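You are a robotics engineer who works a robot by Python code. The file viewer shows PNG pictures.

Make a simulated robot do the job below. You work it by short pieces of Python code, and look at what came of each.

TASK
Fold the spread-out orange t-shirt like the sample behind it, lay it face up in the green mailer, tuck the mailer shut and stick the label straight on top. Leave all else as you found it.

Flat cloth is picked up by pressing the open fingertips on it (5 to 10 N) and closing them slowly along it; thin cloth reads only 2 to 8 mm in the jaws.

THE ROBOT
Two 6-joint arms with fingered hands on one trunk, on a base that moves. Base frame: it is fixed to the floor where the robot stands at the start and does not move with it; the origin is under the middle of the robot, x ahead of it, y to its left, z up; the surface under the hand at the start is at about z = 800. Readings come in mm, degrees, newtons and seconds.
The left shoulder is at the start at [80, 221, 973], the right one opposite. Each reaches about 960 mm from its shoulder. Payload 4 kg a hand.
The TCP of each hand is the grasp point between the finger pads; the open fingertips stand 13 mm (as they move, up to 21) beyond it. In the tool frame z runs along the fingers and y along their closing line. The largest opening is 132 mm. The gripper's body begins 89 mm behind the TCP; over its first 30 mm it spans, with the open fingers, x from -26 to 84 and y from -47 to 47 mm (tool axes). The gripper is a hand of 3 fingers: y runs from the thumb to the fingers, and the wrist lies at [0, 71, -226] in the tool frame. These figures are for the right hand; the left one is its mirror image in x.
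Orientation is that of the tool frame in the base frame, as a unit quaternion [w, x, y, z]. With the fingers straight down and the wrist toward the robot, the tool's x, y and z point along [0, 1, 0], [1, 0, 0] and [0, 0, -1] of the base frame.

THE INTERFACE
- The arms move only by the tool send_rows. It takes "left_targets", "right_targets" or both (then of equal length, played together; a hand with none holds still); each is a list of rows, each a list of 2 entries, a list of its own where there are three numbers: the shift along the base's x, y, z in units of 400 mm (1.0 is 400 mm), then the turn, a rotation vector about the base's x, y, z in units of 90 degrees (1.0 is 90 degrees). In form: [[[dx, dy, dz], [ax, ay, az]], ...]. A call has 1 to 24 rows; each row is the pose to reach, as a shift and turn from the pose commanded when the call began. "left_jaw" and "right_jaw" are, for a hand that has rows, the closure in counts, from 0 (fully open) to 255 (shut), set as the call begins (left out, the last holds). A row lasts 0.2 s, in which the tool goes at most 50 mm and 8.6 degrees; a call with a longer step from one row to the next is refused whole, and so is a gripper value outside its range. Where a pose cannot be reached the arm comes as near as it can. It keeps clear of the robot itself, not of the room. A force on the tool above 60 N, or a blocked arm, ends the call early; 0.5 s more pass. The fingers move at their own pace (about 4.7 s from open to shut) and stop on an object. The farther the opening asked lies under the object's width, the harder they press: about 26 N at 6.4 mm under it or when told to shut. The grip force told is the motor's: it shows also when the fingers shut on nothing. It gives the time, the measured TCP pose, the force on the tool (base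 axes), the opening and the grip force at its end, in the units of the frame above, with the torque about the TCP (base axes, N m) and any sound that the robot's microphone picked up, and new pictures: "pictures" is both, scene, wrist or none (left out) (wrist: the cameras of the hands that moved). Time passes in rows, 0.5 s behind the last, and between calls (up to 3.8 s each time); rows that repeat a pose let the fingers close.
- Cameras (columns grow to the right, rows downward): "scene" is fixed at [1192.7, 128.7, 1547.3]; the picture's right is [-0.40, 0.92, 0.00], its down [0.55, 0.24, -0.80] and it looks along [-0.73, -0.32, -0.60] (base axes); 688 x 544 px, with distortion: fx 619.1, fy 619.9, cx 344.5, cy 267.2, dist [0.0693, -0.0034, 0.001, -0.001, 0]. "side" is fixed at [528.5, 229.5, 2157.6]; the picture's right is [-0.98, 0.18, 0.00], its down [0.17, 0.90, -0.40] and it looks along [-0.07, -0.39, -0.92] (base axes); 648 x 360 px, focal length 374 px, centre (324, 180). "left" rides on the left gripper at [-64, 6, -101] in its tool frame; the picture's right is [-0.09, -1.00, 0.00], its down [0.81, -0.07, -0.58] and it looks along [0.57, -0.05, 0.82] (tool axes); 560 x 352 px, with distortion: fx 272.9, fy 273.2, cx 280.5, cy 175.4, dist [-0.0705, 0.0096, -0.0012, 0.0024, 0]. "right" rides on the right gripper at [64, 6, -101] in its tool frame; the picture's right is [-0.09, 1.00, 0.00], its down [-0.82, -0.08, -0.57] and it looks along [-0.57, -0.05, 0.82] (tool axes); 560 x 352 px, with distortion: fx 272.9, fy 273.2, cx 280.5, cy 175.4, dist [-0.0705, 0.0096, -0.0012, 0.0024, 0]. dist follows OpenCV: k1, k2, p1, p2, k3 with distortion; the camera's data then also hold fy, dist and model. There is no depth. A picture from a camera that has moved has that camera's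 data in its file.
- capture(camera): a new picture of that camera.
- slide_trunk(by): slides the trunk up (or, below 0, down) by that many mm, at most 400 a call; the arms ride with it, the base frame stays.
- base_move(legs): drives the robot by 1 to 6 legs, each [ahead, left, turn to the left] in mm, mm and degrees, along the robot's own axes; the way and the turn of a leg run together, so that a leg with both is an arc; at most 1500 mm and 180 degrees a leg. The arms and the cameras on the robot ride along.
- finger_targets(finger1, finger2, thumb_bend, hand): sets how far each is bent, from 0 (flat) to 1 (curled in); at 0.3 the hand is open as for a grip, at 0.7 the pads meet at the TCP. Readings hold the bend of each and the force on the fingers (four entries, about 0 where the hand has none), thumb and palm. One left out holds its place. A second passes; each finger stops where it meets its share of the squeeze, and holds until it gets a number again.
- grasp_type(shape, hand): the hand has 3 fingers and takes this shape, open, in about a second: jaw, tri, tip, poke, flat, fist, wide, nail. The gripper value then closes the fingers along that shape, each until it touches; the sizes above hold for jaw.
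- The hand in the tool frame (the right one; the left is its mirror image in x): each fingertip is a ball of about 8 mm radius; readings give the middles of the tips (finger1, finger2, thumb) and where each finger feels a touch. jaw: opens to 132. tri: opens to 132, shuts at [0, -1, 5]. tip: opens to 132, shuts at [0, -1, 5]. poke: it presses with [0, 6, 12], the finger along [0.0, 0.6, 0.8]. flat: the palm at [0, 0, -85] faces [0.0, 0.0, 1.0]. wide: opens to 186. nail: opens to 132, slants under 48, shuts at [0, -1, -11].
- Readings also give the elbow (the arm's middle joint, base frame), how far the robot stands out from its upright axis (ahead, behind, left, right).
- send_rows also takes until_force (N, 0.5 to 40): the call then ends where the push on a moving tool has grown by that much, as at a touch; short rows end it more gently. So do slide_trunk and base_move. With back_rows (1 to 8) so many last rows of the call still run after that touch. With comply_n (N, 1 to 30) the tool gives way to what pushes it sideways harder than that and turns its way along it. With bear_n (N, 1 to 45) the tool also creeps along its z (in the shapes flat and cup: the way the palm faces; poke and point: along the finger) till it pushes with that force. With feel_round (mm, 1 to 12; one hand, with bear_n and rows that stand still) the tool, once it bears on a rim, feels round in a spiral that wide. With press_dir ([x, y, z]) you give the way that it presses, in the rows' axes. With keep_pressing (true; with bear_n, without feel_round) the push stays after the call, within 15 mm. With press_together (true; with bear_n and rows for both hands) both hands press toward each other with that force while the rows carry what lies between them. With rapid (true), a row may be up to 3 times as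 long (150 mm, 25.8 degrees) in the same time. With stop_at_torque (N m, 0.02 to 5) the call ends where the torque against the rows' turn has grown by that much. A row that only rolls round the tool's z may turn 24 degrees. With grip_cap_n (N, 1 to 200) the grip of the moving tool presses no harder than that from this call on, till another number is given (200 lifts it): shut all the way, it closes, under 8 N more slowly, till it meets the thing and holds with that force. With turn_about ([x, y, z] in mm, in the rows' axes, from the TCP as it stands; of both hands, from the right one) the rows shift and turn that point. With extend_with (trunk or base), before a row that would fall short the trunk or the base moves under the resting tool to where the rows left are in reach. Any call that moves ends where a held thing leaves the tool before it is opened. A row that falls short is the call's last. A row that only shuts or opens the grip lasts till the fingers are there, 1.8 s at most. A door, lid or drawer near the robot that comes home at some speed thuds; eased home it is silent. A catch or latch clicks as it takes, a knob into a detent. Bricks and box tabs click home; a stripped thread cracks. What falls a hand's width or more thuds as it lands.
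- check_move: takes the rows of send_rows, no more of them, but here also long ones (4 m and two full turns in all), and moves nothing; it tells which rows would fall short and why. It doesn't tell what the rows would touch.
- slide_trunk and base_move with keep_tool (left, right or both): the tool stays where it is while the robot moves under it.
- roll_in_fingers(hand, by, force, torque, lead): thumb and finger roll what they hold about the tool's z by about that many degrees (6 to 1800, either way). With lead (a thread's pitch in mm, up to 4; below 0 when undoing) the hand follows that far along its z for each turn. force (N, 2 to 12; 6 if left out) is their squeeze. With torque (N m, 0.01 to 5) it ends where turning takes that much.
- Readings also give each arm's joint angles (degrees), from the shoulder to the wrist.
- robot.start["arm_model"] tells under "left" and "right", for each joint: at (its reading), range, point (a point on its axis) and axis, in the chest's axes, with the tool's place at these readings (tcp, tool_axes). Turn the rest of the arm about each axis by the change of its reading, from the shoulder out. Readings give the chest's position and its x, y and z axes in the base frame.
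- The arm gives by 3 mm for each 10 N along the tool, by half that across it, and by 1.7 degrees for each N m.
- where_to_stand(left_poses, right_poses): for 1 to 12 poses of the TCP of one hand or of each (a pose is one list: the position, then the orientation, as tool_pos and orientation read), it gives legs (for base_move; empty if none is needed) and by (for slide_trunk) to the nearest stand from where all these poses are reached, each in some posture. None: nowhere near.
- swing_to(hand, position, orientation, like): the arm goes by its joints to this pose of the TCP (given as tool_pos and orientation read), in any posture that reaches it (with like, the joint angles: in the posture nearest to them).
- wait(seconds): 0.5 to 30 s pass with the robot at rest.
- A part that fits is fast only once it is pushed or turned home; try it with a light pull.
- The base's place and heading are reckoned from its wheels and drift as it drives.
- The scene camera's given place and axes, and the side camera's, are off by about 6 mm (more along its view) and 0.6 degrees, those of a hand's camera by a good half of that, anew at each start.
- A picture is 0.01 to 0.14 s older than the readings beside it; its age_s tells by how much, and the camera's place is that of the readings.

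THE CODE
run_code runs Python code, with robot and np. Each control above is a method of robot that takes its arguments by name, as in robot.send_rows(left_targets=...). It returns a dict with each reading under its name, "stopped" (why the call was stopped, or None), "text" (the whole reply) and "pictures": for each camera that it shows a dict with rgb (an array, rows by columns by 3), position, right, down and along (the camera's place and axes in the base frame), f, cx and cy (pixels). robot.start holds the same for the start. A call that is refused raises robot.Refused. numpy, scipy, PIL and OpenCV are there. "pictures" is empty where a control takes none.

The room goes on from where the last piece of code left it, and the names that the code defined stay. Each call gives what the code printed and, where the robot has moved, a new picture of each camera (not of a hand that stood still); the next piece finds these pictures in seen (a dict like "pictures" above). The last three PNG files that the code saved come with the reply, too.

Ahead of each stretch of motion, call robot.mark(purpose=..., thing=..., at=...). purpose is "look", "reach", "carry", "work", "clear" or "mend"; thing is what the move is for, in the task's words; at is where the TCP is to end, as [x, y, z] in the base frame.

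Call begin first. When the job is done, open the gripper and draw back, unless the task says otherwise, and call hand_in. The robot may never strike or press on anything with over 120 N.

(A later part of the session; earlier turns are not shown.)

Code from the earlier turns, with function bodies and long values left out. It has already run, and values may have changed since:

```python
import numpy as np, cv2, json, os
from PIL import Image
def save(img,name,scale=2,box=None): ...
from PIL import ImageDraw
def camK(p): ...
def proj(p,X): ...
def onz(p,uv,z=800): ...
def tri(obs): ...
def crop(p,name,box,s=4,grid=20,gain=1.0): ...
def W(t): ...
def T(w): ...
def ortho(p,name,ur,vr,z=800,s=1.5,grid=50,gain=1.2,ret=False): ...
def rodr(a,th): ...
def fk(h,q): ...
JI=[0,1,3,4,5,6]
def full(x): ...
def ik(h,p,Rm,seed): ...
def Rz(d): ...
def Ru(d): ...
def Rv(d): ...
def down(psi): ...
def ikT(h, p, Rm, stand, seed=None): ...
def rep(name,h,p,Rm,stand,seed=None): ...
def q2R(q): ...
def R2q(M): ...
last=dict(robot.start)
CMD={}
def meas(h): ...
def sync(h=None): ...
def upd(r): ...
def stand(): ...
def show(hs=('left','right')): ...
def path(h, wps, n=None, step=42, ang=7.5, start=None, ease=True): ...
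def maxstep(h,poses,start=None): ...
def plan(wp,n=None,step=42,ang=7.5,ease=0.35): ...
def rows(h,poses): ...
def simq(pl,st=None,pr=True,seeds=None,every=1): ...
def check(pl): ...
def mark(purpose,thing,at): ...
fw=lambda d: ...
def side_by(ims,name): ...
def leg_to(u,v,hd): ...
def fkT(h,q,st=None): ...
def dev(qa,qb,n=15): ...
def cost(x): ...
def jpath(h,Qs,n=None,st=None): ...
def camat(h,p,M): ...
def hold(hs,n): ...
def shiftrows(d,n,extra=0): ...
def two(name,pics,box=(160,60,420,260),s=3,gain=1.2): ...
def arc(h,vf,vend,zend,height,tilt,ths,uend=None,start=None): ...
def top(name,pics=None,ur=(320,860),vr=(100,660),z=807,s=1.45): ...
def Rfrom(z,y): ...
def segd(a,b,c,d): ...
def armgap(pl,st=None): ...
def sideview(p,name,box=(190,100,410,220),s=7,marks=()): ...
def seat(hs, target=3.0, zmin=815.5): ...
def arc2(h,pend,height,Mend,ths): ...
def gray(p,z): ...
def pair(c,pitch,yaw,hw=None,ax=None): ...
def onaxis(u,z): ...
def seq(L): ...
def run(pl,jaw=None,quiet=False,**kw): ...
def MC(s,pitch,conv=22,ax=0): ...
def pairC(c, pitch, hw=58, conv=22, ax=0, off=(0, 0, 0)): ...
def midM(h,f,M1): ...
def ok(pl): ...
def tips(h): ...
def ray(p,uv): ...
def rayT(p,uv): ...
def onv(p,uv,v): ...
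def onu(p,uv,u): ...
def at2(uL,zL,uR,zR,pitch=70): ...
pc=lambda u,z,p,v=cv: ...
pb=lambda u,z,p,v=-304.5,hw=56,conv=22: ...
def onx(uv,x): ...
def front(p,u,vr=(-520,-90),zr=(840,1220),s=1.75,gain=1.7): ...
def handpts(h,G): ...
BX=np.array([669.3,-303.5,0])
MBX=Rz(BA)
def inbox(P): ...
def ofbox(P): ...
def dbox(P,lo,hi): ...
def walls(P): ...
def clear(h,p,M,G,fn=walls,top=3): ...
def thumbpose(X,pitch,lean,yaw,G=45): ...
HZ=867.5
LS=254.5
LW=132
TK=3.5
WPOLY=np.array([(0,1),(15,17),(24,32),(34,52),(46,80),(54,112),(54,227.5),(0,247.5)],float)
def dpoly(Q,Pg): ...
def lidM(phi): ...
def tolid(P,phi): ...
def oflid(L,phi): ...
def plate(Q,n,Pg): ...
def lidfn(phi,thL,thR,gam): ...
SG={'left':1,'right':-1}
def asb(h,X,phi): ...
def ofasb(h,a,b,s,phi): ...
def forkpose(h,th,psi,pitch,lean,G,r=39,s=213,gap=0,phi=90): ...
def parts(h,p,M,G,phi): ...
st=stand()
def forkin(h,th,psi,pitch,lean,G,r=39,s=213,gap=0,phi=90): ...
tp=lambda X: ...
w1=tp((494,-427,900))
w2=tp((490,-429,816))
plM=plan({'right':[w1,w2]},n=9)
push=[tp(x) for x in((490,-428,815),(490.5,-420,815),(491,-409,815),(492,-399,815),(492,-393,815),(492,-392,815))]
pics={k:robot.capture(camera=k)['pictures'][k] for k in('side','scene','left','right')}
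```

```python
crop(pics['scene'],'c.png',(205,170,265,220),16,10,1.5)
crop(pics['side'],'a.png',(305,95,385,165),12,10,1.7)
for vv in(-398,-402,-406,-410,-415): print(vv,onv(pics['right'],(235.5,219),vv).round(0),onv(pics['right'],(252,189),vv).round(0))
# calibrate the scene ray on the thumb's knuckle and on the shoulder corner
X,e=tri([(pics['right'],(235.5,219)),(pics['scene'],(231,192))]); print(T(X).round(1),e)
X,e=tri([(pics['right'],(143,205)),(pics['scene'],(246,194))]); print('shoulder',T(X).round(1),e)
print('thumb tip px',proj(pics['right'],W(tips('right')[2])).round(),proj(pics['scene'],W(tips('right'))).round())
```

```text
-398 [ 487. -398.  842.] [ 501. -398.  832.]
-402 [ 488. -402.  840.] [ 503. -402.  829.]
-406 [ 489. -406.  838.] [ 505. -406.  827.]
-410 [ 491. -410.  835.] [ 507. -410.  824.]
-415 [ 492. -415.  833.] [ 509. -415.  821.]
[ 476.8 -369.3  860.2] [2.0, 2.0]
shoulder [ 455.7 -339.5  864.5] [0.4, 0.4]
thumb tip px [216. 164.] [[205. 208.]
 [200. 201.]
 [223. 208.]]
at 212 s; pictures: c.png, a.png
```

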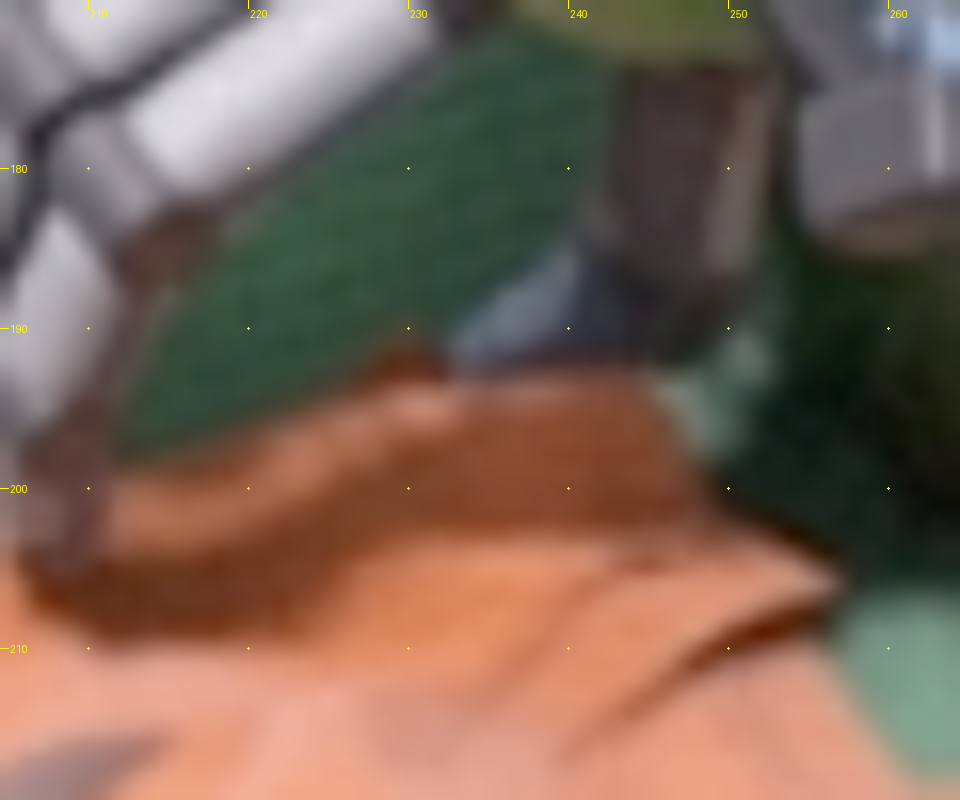

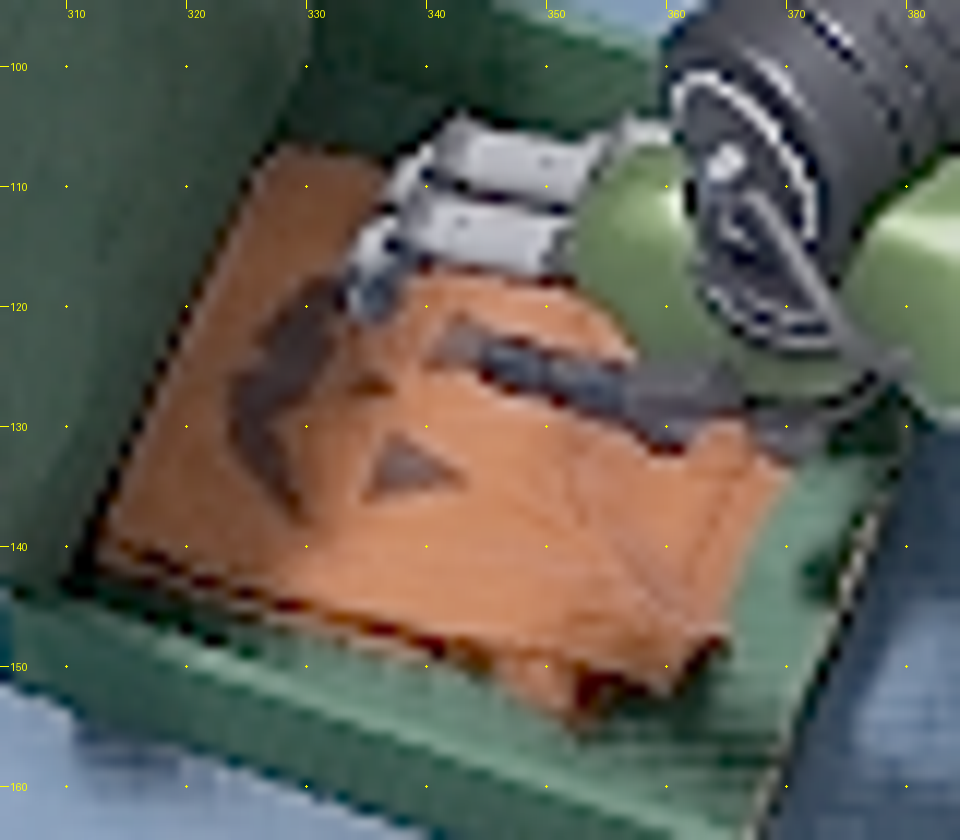

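```python
Qs=[((488,-391,815),33,18),((481,-392,816),28,18),((474,-395,818),23,18),((469,-401,824),20,18),((467,-408,838),20,17),((469,-414,865),22,14),((474,-420,900),25,10),((481,-425,938),28,5),((488,-428,968),30,1),((492,-429,982),31,-1)]
plM={'right':[thumbpose(X,p_,l_,3) for X,p_,l_ in Qs]}
print([clear('right',p,M,45,top=1)[0] for p,M in plM['right']], maxstep('right',plM['right']))
res=armgap(plM); assert ok(plM)
mark('clear','t-shirt in the mailer',plM['right'][-1][0])
r=run(plM)
pics={k:robot.capture(camera=k)['pictures'][k] for k in('side','scene','left','right')}
side_by([ortho(pics[k],None,(400,690),(-460,-150),812,2.45,20,1.4,True) for k in('left','right')],'a.png')
crop(pics['scene'],'c.png',(150,100,340,300),5,0,1.2)
```

```text
[(3.0, 'floor', 'td'), (4.0, 'floor', 'td'), (6.0, 'floor', 'td'), (7.1, 'front', 'td'), (12.3, 'front', 'td'), (20.7, 'Rw', 'td'), (33.7, 'Rw', 'td'), (67.1, 'Rw', 'td'), (83.0, 'room', 'wrist'), (73.0, 'room', 'wrist')] 0.8275845073896999
arm gap [37 33 33 34 32 33 52 83 79 76] {'right': 'err 0 marg 4 low 1051'}
right p [ 516.4 -427.7 1001.7] y [0.86 0.04 0.52] z [ 0.52  0.04 -0.86] F [-0.9  1.2 -1.4] gap 45.3 gf 0.1 q [   2    4   98    0 -111   -6]
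stopped: None | clock 214.7 | stand [-2.900e+01 -1.971e+02  2.000e-01  5.944e+02]
at 215 s; pictures: scene, right, side, a.png, c.png
```

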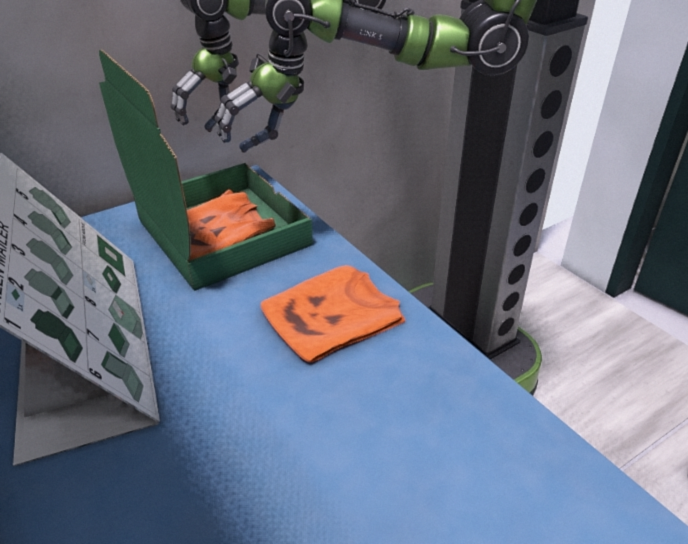

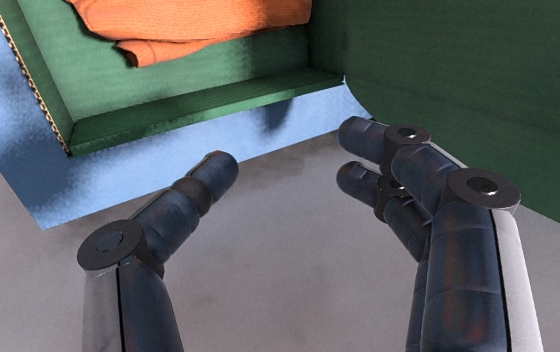

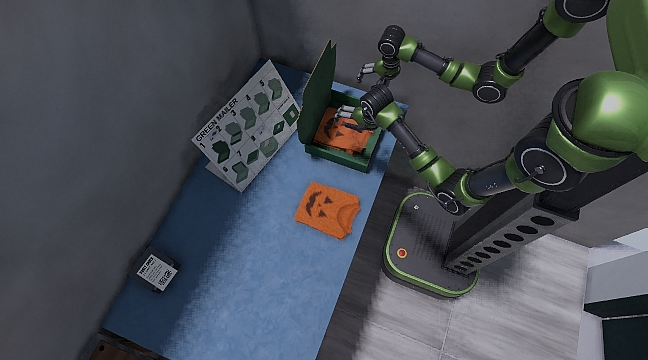

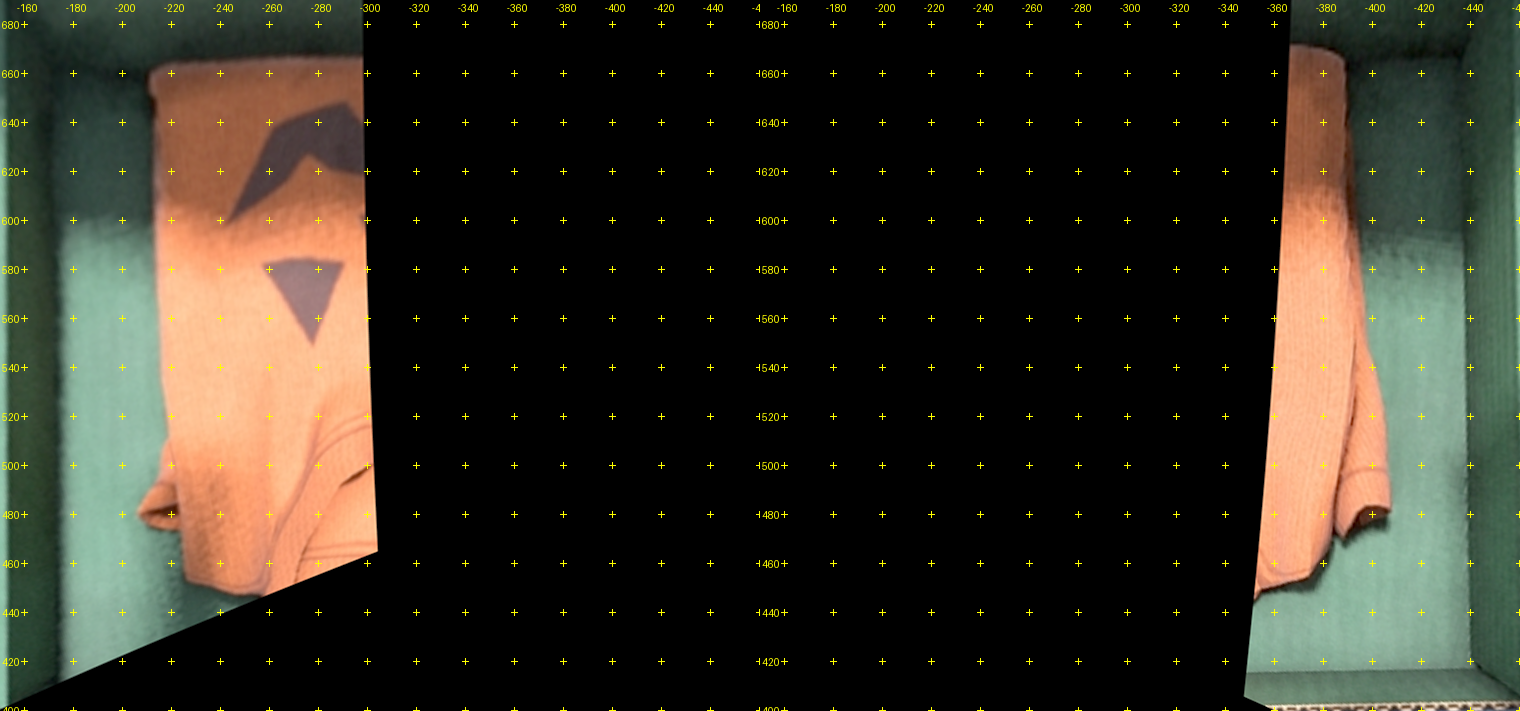

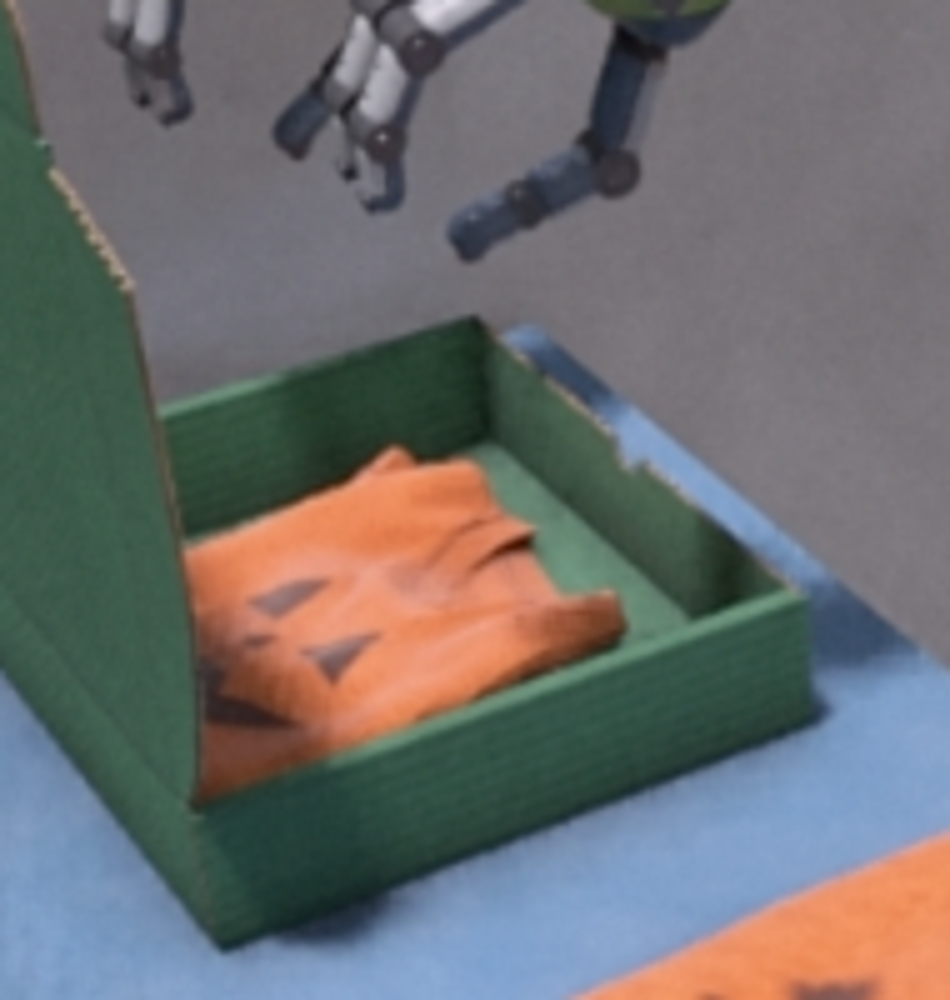

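```python
sync()
GW=34
def both(f,*a,**k): return {h:f(h,*a,**k) for h in SG}
ent=both(forkin,0,135,18,9,GW,r=38,gap=4)
pre=both(forkin,0,135,18,9,GW,r=38,gap=4,s=258)
print(parts('right',*ent['right'],GW,90),clear('right',*ent['right'],GW,lidfn(90,0,0,0),5))
mid={h:(ofbox([-85,SG[h]*135,1118]),MBX@Rv(-30)@Ru(-SG[h]*9)@down(-SG[h]*78)) for h in SG}
plW=plan({h:[mid[h],pre[h]] for h in SG})
n0=len(plW['left'])
for s_ in(250,236,222,213):
    for h in SG: plW[h].append(forkin(h,0,135,18,9,GW,r=38,gap=4,s=s_))
res=armgap(plW); print(n0,ok(plW))
for h in SG: print(h,[clear(h,p,M,GW,lidfn(90,0,0,0),1)[0] for p,M in plW[h]][8:])
print([res[h][-1][0].round() for h in SG])
FW=[(0,128,18,9,38),(10,120,18,9,38),(22,112,18,10,38.5),(35,104,19,10,39),(48,96,19,11,39.5),(61,89,20,11,40),(74,85,20,12,39),(87,82,21,12,38),(100,80,22,12,38),(112,79,22,12,38),(122,78,22,12,38)]
plF={h:[forkin(h,th,psi,pi,le,GW,r=r_) for th,psi,pi,le,r_ in FW] for h in SG}
for (th,*_),(p,M) in zip(FW,plF['right']): print(th,parts('right',p,M,GW,90),clear('right',p,M,GW,lidfn(90,th,th,0),4))
```

```text
{'f2': [-6, 13, 210], 'f1': [11, 28, 202], 'th': [38, -16, 213]} [(1.6, 'Rwing', 'td'), (4.6, 'lid', 'f2d'), (27.2, 'flap', 'f2m'), (35.2, 'room', 'cam'), (196.8, 'back', 'f1d')]
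arm gap [ 78  80  84  89  96 106 118 122 116 110 107 104 110 118 126 135 143 151
 158 164 171 177 177 177 177 177] {'left': 'err 0 marg 1 low 1201', 'right': 'err 0 marg 1 low 1197'}
22 True
left [(78.6, 'lid', 'f2d'), (73.4, 'flap', 'f2d'), (68.1, 'flap', 'f2d'), (62.9, 'flap', 'f2d'), (57.8, 'flap', 'f2d'), (51.9, 'flap', 'f2d'), (45.6, 'flap', 'f2d'), (36.5, 'Lwing', 'td'), (27.2, 'Lwing', 'td'), (19.8, 'Lwing', 'td'), (15.2, 'Lwing', 'td'), (13.9, 'Lwing', 'td'), (9.8, 'flap', 'f2d'), (4.6, 'flap', 'f2d'), (4.6, 'lid', 'f2d'), (4.2, 'Lwing', 'td'), (2.8, 'Lwing', 'td'), (1.6, 'Lwing', 'td')]
right [(75.6, 'room', 'body'), (71.3, 'room', 'body'), (67.3, 'room', 'body'), (63.2, 'flap', 'f2d'), (56.9, 'flap', 'f2d'), (50.3, 'flap', 'f2d'), (43.7, 'flap', 'f2d'), (34.6, 'Rwing', 'td'), (25.5, 'Rwing', 'td'), (18.6, 'Rwing', 'td'), (14.5, 'Rwing', 'td'), (13.7, 'Rwing', 'td'), (9.4, 'flap', 'f2d'), (4.6, 'flap', 'f2d'), (4.6, 'lid', 'f2d'), (4.2, 'Rwing', 'td'), (2.8, 'Rwing', 'td'), (1.6, 'Rwing', 'td')]
[array([ -21.,   24.,    0.,   79.,  -37.,  -70., -105.]), array([   3.,   19.,    0.,   87.,  -19.,  -60., -131.])]
0 {'f2': [-9, 11, 212], 'f1': [5, 29, 204], 'th': [38, -12, 213]} [(-2.9, 'Rwing', 'td'), (3.4, 'lid', 'f2d'), (23.7, 'flap', 'f2m'), (43.8, 'room', 'cam')]
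10 {'f2': [-10, 12, 215], 'f1': [2, 31, 207], 'th': [39, -5, 213]} [(-2.0, 'Rwing', 'td'), (3.8, 'lid', 'f2d'), (21.4, 'flap', 'f2m'), (51.8, 'room', 'body')]
22 {'f2': [-11, 14, 218], 'f1': [-2, 35, 210], 'th': [40, 4, 213]} [(-0.5, 'Rwing', 'td'), (5.8, 'lid', 'f2d'), (20.0, 'flap', 'f2m'), (49.5, 'room', 'body')]
35 {'f2': [-13, 16, 220], 'f1': [-8, 38, 212], 'th': [39, 13, 213]} [(-0.0, 'Rwing', 'td'), (8.2, 'lid', 'f2d'), (20.0, 'flap', 'f2m'), (51.1, 'room', 'body')]
48 {'f2': [-16, 18, 224], 'f1': [-14, 41, 215], 'th': [35, 22, 213]} [(0.0, 'Rwing', 'td'), (10.3, 'lid', 'f2d'), (19.2, 'flap', 'f2m'), (52.7, 'room', 'body')]
61 {'f2': [-21, 20, 226], 'f1': [-21, 43, 217], 'th': [29, 29, 213]} [(-0.0, 'Rwing', 'td'), (12.3, 'lid', 'f2d'), (19.6, 'flap', 'f2m'), (58.1, 'room', 'body')]
74 {'f2': [-27, 22, 227], 'f1': [-29, 45, 220], 'th': [22, 34, 213]} [(-0.0, 'Rwing', 'td'), (14.1, 'lid', 'f2d'), (20.1, 'flap', 'f2d'), (63.6, 'room', 'body')]
87 {'f2': [-35, 23, 228], 'f1': [-38, 45, 220], 'th': [13, 37, 213]} [(-0.0, 'Rwing', 'td'), (14.9, 'lid', 'f2d'), (20.5, 'flap', 'f2d'), (71.8, 'room', 'body')]
100 {'f2': [-43, 24, 229], 'f1': [-47, 46, 221], 'th': [5, 39, 213]} [(-0.0, 'Rwing', 'td'), (15.6, 'lid', 'f2d'), (21.0, 'flap', 'f2d'), (80.5, 'room', 'body')]
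112 {'f2': [-51, 23, 229], 'f1': [-55, 45, 221], 'th': [-4, 40, 213]} [(-0.0, 'Rwing', 'td'), (15.0, 'lid', 'f2d'), (20.1, 'flap', 'f2d'), (88.7, 'room', 'body')]
122 {'f2': [-57, 21, 230], 'f1': [-62, 43, 222], 'th': [-10, 38, 213]} [(-0.0, 'Rwing', 'td'), (12.9, 'lid', 'f2d'), (17.9, 'flap', 'f2d'), (95.5, 'room', 'body')]
at 215 s; pictures: scene, side
```

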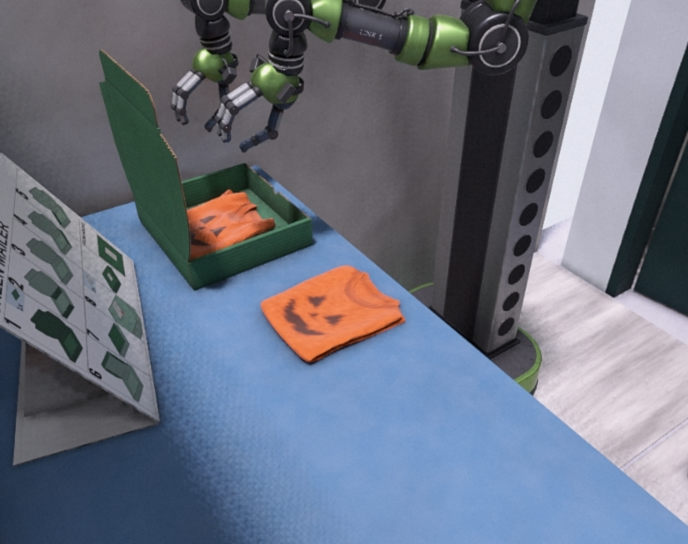

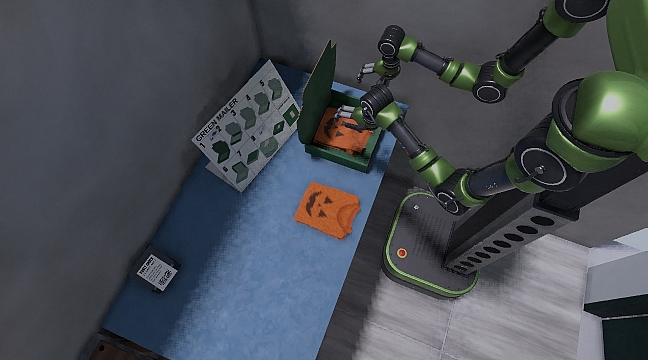

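```python
GW=37
pre=both(forkin,0,139,18,9,GW,r=38,gap=5.5,s=256)
print(parts('right',*forkin('right',0,139,18,9,GW,r=38,gap=5.5),GW,90),clear('right',*forkin('right',0,139,18,9,GW,r=38,gap=5.5),GW,lidfn(90,0,0,0),5))
mid={h:(ofbox([-85,SG[h]*135,1112]),MBX@Rv(-40)@Ru(-SG[h]*9)@down(-SG[h]*74)) for h in SG}
plW=plan({h:[mid[h],pre[h]] for h in SG})
res=armgap(plW); print(len(plW['left'])); assert ok(plW)
cl=min(clear(h,p,M,45,lidfn(90,0,0,0),1)[0][0] for h in SG for p,M in plW[h]); print(cl); assert cl>2
mark('reach','green mailer: lid wings',pre['right'][0])
r=run(plW,jaw={'left':184,'right':184}); print([l for l in r['text'].split('\n') if 'stands' in l])
pics={k:robot.capture(camera=k)['pictures'][k] for k in('side','scene','left','right')}
def overlay(p,segs,gain=1.5,s=1.5,box=None):
    box=box or (0,0,p['rgb'].shape[1],p['rgb'].shape[0])
    im=Image.fromarray(np.clip((p['rgb']/255.)**(1/gain)*255,0,255).astype(np.uint8)).crop(box); im=im.resize((int(im.width*s),int(im.height*s)),Image.BICUBIC); d=ImageDraw.Draw(im)
    for a,b in segs:
        n=max(2,int(np.linalg.norm(b-a)/6)); uv=proj(p,W(np.linspace(a,b,n)))
        for x,y in uv:
            if x>-1e3: x=(x-box[0]+.5)*s; y=(y-box[1]+.5)*s; d.ellipse([x-1,y-1,x+1,y+1],fill=(255,255,0))
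    return im
def lidsegs(phi,thL,thR,gam,rim=True):
    S_=[]
    def loop(P): S_.extend([(P[i],P[(i+1)%len(P)]) for i in range(len(P))])
    loop([oflid(x,phi) for x in((0,-LW,0),(LS,-LW,0),(LS,LW,0),(0,LW,0))])
    g=np.radians(gam); loop([oflid((LS+r_*np.cos(g),y,r_*np.sin(g)),phi) for r_,y in((0,-128),(50,-128),(58,-118),(58,118),(50,128),(0,128))])
    for h,th in(('left',thL),('right',thR)):
        t=np.radians(th); loop([ofasb(h,a*np.cos(t),a*np.sin(t),s_,phi) for a,s_ in WPOLY])
    if rim: loop([ofbox(x) for x in((0,136,865),(-254,136,865),(-254,-136,865),(0,-136,865))])
    return S_
side_by([overlay(pics[k],lidsegs(90,0,0,0),s=1.45) for k in('left','right')],'c.png')
```

```text
{'f2': [-6, 16, 209], 'f1': [12, 30, 201], 'th': [38, -17, 213]} [(3.1, 'Rwing', 'td'), (8.1, 'lid', 'f2d'), (29.8, 'flap', 'body'), (31.4, 'room', 'cam'), (195.5, 'Rw', 'f1d')]
arm gap [ 77  78  81  85  91 100 112 112 108 105 104 106 117 128 138 147 155 162
 168 173 177 181 185] {'left': 'err 0 marg 5 low 1201', 'right': 'err 0 marg 3 low 1197'}
23
11.1
left p [ 662.6 -150.3 1123.1] y [-0.74 -0.66 -0.13] z [ 0.3  -0.16 -0.94] F [ 1.6 -1.2 -1.5] gap 37.2 gf 0.0 q [ -21   24   86  -34  -72 -112]
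right p [ 667.5 -455.9 1123.5] y [-0.76  0.64 -0.13] z [ 0.3   0.16 -0.94] F [-0.6  0.7 -0.6] gap 36.0 gf 0.0 q [   4   20   93  -16  -64 -137]
stopped: None | clock 220.5 | stand [-2.740e+01 -1.973e+02  2.000e-01  5.944e+02]
['stands out: [740.0, 290.0, 310.0, 350.0]']
at 220 s; pictures: scene, right, left, side, c.png
```

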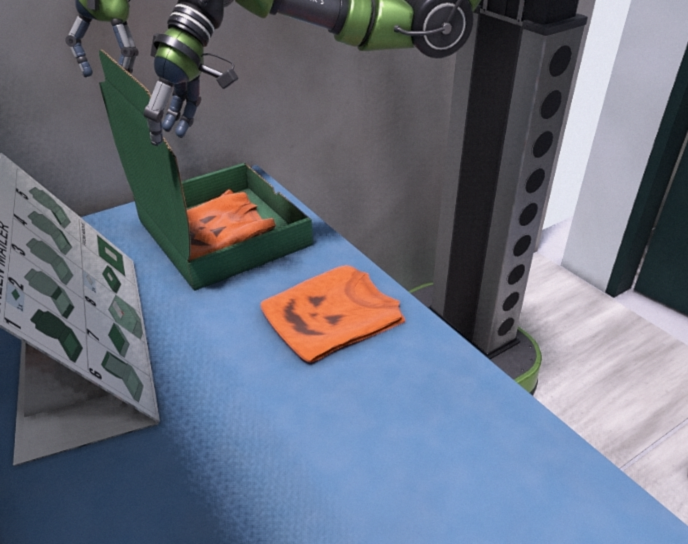

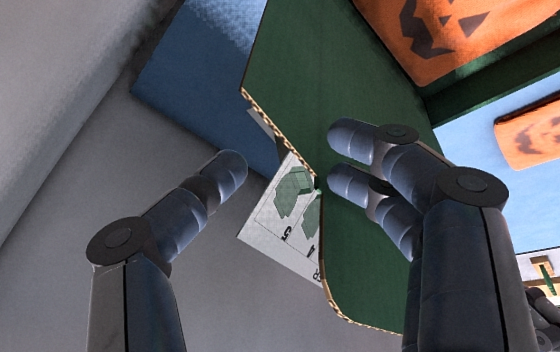

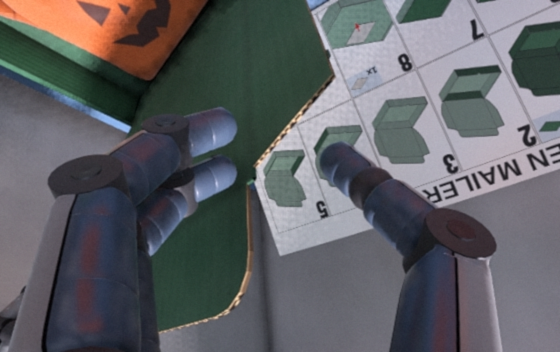

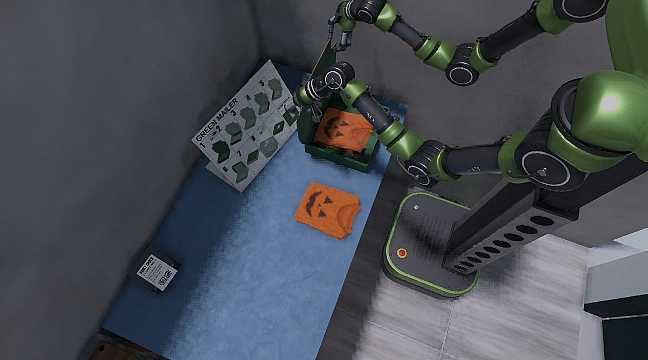

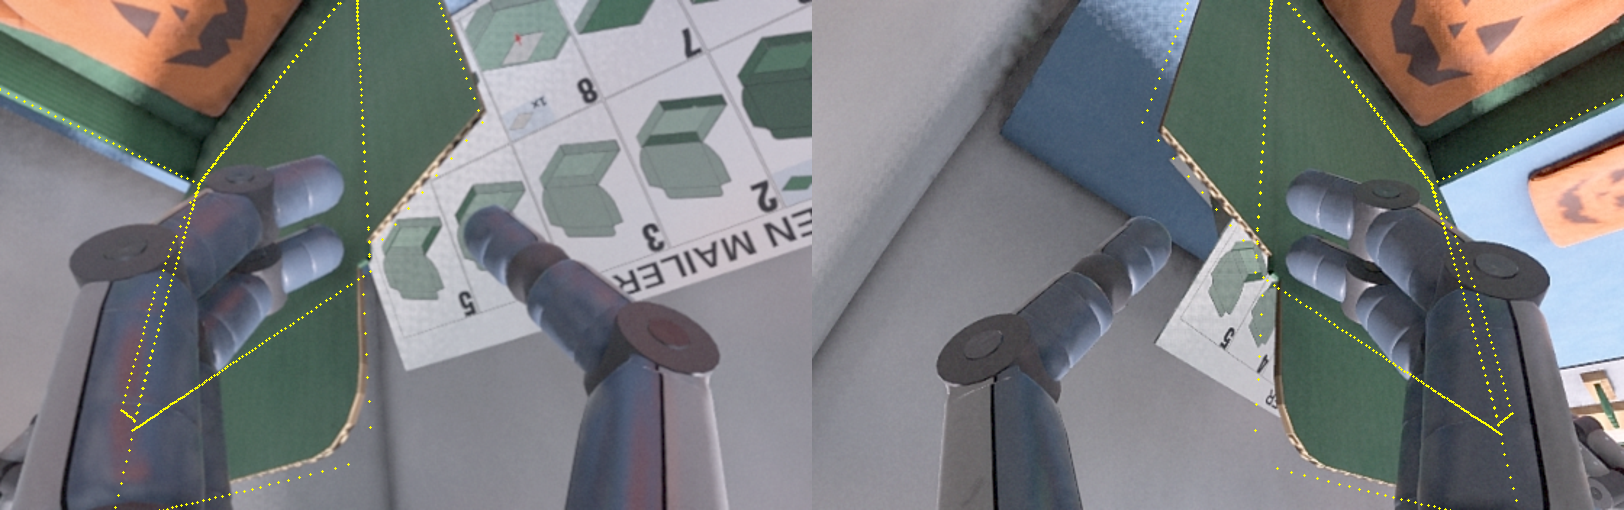

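```python
FW=[(0,139,18,9,38,5.5,248),(0,139,18,9,38,5.5,234),(0,138,18,9,38,5,221),(0,134,18,9,38,3,214),(2,127,18,9,38,1,213),(11,120,18,9,38,0,213),(22,113,18,10,38.5,0,213),(34,106,19,10,39,0,213),(46,99,19,11,39.5,0,213),(59,92,20,11,40,0,213),(72,87,20,12,39,0,213),(85,84,21,12,38,0,213),(98,82,22,12,38,0,213),(111,81,22,12,38,0,213),(122,80,22,12,38,0,213),(130,80,22,12,38,0,213),(130,80,22,12,38,0,213),(120,80,22,12,38,0,213),(104,81,22,12,38,0,213),(90,82,22,12,38,0,213)]
plF={h:[forkin(h,th,psi,pi,le,GW,r=r_,gap=g_,s=s_) for th,psi,pi,le,r_,g_,s_ in FW] for h in SG}
print([round(maxstep(h,plF[h]),2) for h in SG]); res=armgap(plF); assert ok(plF)
print([clear('right',p,M,GW,lidfn(90,f[0],f[0],0),2)[1] for f,(p,M) in zip(FW,plF['right'])])
F0={h:T(np.array(last[h+'_force'])) for h in SG}
mark('work','green mailer: fold the lid wings in',plF['right'][-1][0])
r=run(plF); print([l for l in r['text'].split('\n') if 'finger forces' in l or 'touch' in l])
pics={k:robot.capture(camera=k)['pictures'][k] for k in('side','scene','left','right')}
side_by([overlay(pics[k],lidsegs(90,90,90,0),s=1.45) for k in('left','right')],'c.png')
overlay(pics['scene'],[],1.3,4,(60,0,340,300)).save('b.png')
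overlay(pics['side'],[],1.6,6,(270,0,430,180)).save('a.png')
```

```text
[np.float64(0.84), np.float64(0.84)]
arm gap [185 185 182 172 158 147 146 135 133 120 114  98  81  64  49  39  39  52
  74  92] {'left': 'err 0 marg 12 low 1239', 'right': 'err 0 marg 19 low 1225'}
[(9.2, 'Rwing', 'f2d'), (8.1, 'lid', 'f2d'), (7.9, 'lid', 'f2d'), (6.9, 'lid', 'f2d'), (4.8, 'lid', 'f2d'), (6.0, 'lid', 'f2d'), (7.9, 'lid', 'f2d'), (10.2, 'lid', 'f2d'), (12.3, 'lid', 'f2d'), (14.1, 'lid', 'f2d'), (15.1, 'lid', 'f2d'), (16.0, 'lid', 'f2d'), (16.9, 'lid', 'f2d'), (16.4, 'lid', 'f2d'), (14.3, 'lid', 'f2d'), (12.5, 'lid', 'f2d'), (12.5, 'lid', 'f2d'), (14.6, 'lid', 'f2d'), (16.5, 'lid', 'f2d'), (15.7, 'lid', 'f2d')]
left p [ 630.1 -186.  1090.1] y [ 0.06 -0.97  0.25] z [ 0.37 -0.21 -0.91] F [ 1.1  0.8 -0.6] gap 35.7 gf 0.1 q [ -25   28   78  -32 -102  -59]
right p [ 633.1 -421.4 1090.2] y [0.04 0.97 0.25] z [ 0.36  0.22 -0.91] F [-0.4  0.  -1.6] gap 35.7 gf 0.0 q [ -1  20  90 -27 -94 -82]
stopped: None | clock 225.0 | stand [-2.700e+01 -1.974e+02  2.000e-01  5.944e+02]
['left_finger forces: [0.0, 0.1, 0.1, 0.0, 1.4, 0.0]', 'left_touch: [-, -, [-1.0, -16.6, 4.7]]', 'right_finger forces: [0.0, 0.1, 0.1, 0.0, 1.4, 0.0]', 'right_touch: [-, -, [0.8, -16.6, 5.2]]']
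at 225 s; pictures: scene, right, left, side, c.png, b.png, a.png
```

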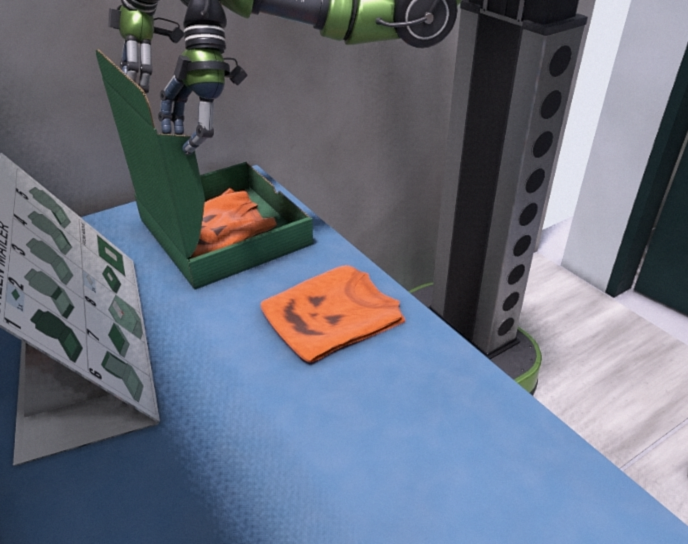

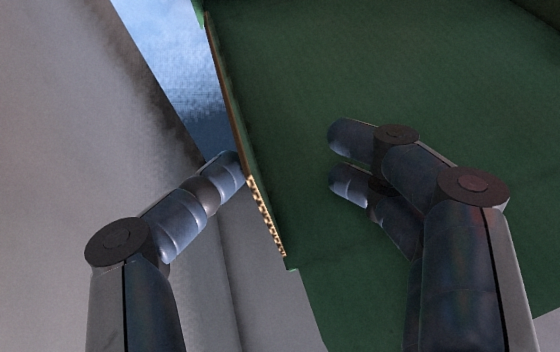

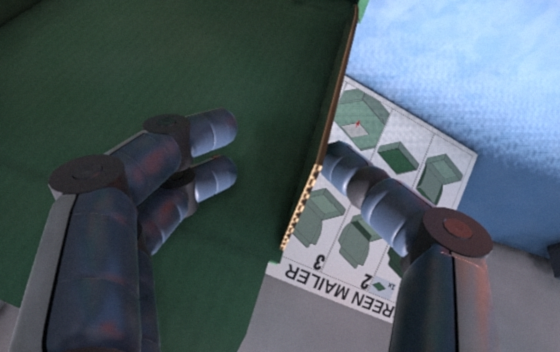

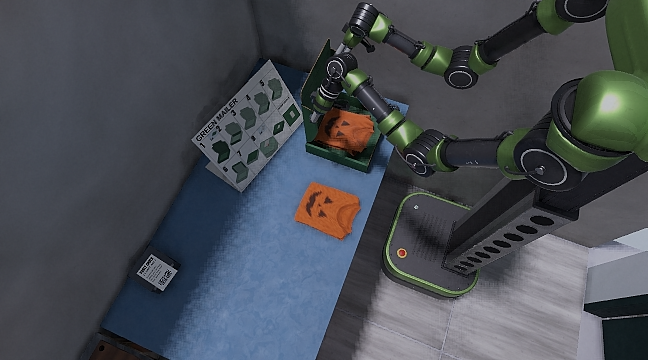

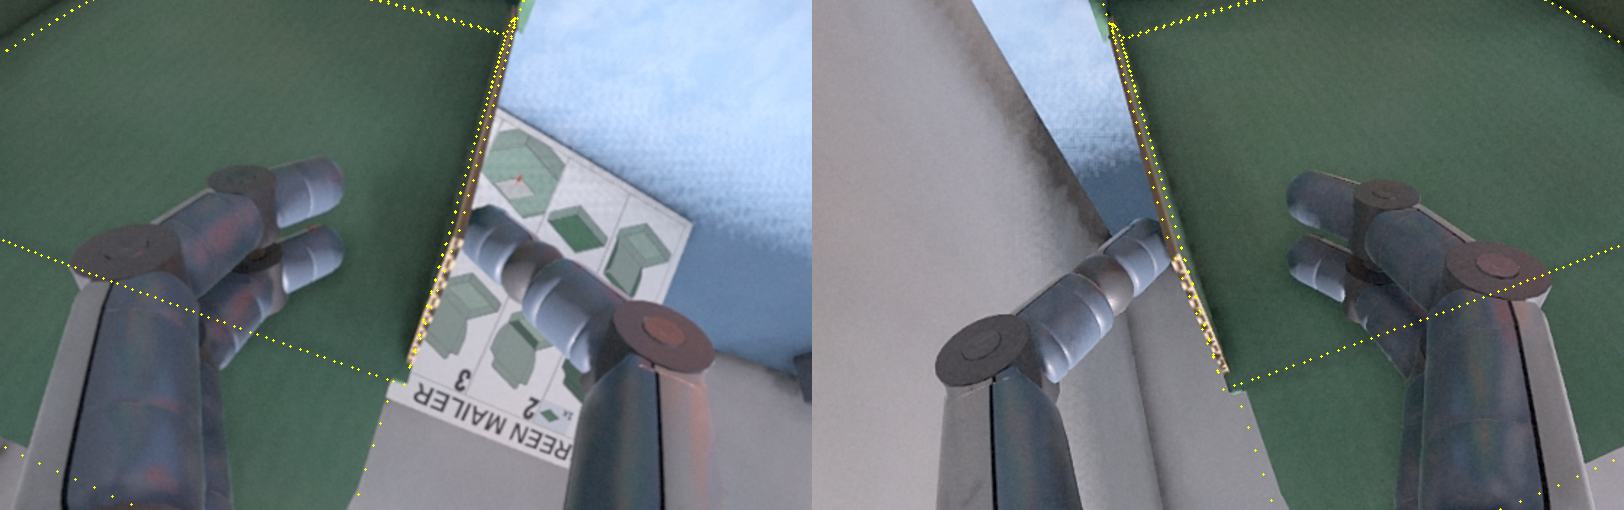

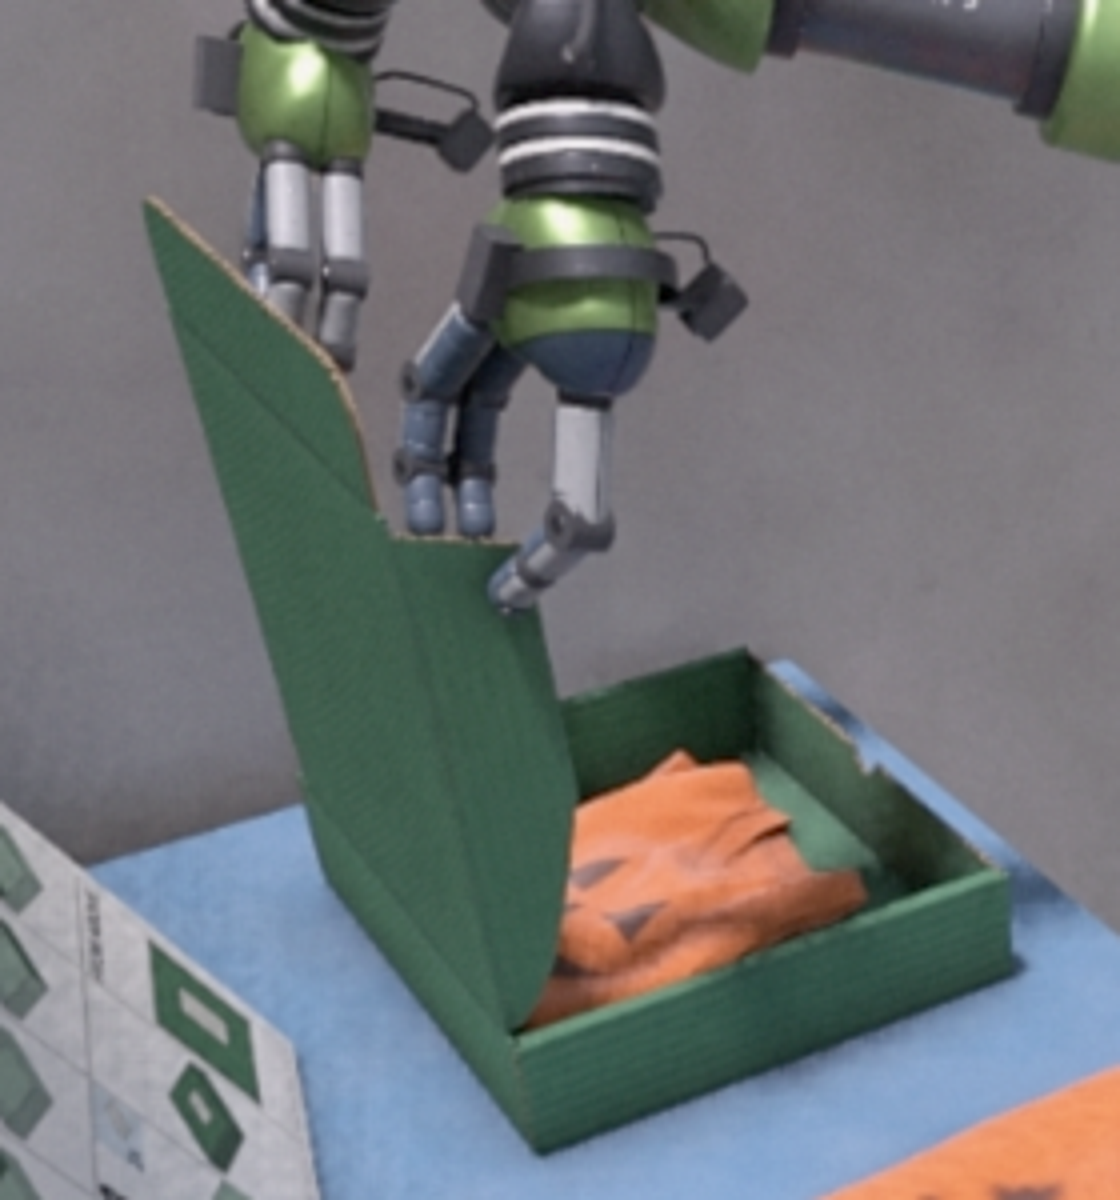

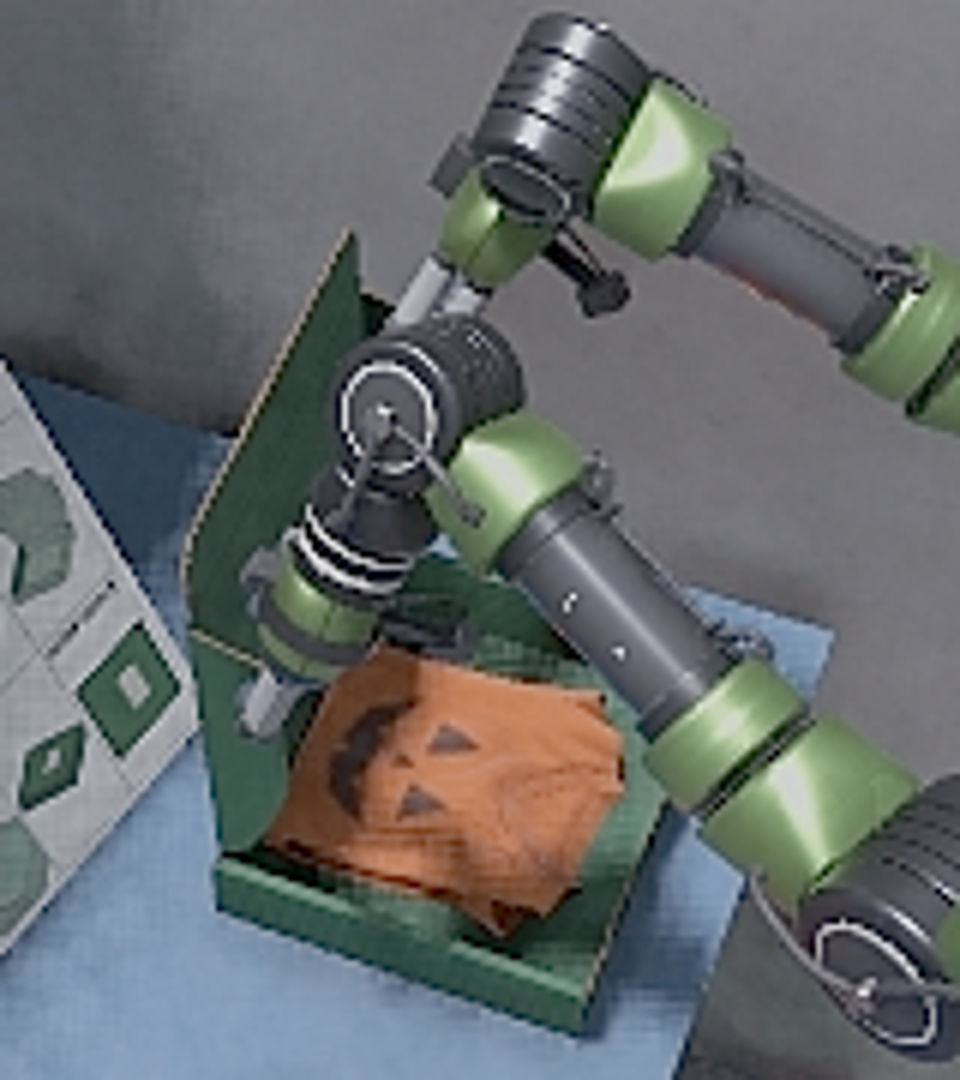

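```python
sync(); print({h:parts(h,*CMD[h],36,90) for h in SG})
def phaseA(phis,lean1=16,pit1=12):
    out={h:[] for h in SG}; ths=[]
    for i,ph in enumerate(phis):
        f=(90-ph)/70; th=np.interp(i,[-1,2],[90,103]); ths.append(th)
        for h in SG: out[h].append(forkin(h,th,82,22+(pit1-22)*f,12+(lean1-12)*f,36,r=38,s=213,phi=ph))
    return out,ths
N=13; sN=np.arange(1,N+1)/N; phis=90-70*(sN-0.5*np.sin(2*np.pi*sN)/(2*np.pi))
plA,ths=phaseA(phis)
print([round(maxstep(h,plA[h]),2) for h in SG]); res=armgap(plA); _=simq(plA,every=2); print(ok(plA))
for ph,th,(p,M) in list(zip(phis,ths,plA['right']))[::2]: print(round(ph),parts('right',p,M,36,ph),clear('right',p,M,36,lidfn(ph,th,th,0),4)[1:])
```

```text
{'left': {'f2': [-39, 23, 229], 'f1': [-42, 45, 220], 'th': [11, 37, 212]}, 'right': {'f2': [-39, 24, 229], 'f1': [-43, 46, 221], 'th': [11, 38, 212]}}
[np.float64(0.82), np.float64(0.82)]
arm gap [ 89  84  81  83  87  91  95  98 102 105 107 108 110] {'left': 'err 0 marg 13 low 951', 'right': 'err 0 marg 22 low 951'}
l 0 [ 618 -189 1089] q [ -26   25   81  -33 -102  -58] e0 m13 elb [ 226  -62 1245] wr [ 530 -211 1307]
l 2 [ 588 -195 1080] q [-30  17  90 -36 -98 -53] e0 m17 elb [ 181  -49 1221] wr [ 475 -216 1287]
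l 4 [ 543 -196 1058] q [-35   6  97 -42 -90 -42] e0 m25 elb [ 113  -19 1198] wr [ 393 -214 1240]
l 6 [ 496 -196 1017] q [-43  -5  96 -53 -79 -21] e0 m36 elb [  56   20 1191] wr [ 308 -212 1159]
l 8 [ 464 -197  969] q [-50  -8  83 -68 -73   5] e0 m42 elb [  42   36 1191] wr [ 249 -209 1067]
l 10 [ 449 -197  932] q [-54  -5  67 -79 -73  25] e0 m42 elb [  53   21 1191] wr [ 222 -207  996]
l 12 [ 443 -197  908] q [-56  -1  52 -86 -75  39] e0 m40 elb [  71   -4 1192] wr [ 211 -206  951]
r 0 [ 621 -420 1089] q [ -2  17  94 -28 -93 -81] e0 m22 elb [ 200 -412 1221] wr [ 533 -400 1307]
r 2 [ 591 -414 1080] q [ -3   8 102 -28 -87 -77] e0 m28 elb [ 144 -413 1202] wr [ 477 -397 1287]
r 4 [ 547 -415 1058] q [ -3  -5 110 -29 -72 -70] e0 m37 elb [  56 -418 1191] wr [ 396 -401 1240]
r 6 [ 500 -416 1017] q [ -2 -19 108 -38 -47 -52] e0 m39 elb [ -31 -422 1200] wr [ 311 -406 1159]
r 8 [ 467 -417  969] q [ -2 -24  95 -70 -27 -13] e0 m42 elb [ -62 -422 1208] wr [ 252 -411 1067]
r 10 [ 453 -417  932] q [  -1  -22   80 -115  -27   36] e0 m44 elb [ -49 -420 1204] wr [ 225 -414  996]
r 12 [ 447 -417  908] q [  -1  -18   68 -135  -35   59] e0 m29 elb [ -25 -419 1199] wr [ 214 -416  951]
True
87 {'f2': [-41, 24, 229], 'f1': [-45, 47, 221], 'th': [9, 39, 213]} [(16.4, 'lid', 'f2d'), (22.1, 'flap', 'f2d'), (77.0, 'room', 'body')]
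79 {'f2': [-47, 25, 229], 'f1': [-50, 48, 222], 'th': [3, 40, 213]} [(17.1, 'lid', 'f2d'), (22.3, 'flap', 'f2d'), (81.4, 'room', 'body')]
67 {'f2': [-47, 25, 229], 'f1': [-50, 48, 222], 'th': [3, 40, 213]} [(16.8, 'lid', 'f2d'), (21.4, 'flap', 'f2d'), (79.0, 'room', 'body')]
51 {'f2': [-47, 24, 229], 'f1': [-50, 47, 224], 'th': [3, 40, 213]} [(16.4, 'lid', 'f2d'), (20.1, 'flap', 'f2d'), (76.1, 'room', 'body')]
36 {'f2': [-47, 24, 230], 'f1': [-50, 47, 225], 'th': [3, 40, 213]} [(16.0, 'lid', 'f2d'), (18.9, 'flap', 'f2d'), (73.8, 'room', 'body')]
26 {'f2': [-47, 24, 230], 'f1': [-50, 47, 225], 'th': [3, 40, 213]} [(15.7, 'lid', 'f2d'), (18.1, 'flap', 'f2m'), (53.0, 'Rw', 'td')]
20 {'f2': [-46, 23, 230], 'f1': [-50, 47, 226], 'th': [3, 40, 213]} [(15.5, 'lid', 'f2d'), (17.4, 'flap', 'f2m'), (30.1, 'Rw', 'td')]
at 226 s; pictures: scene, side
```

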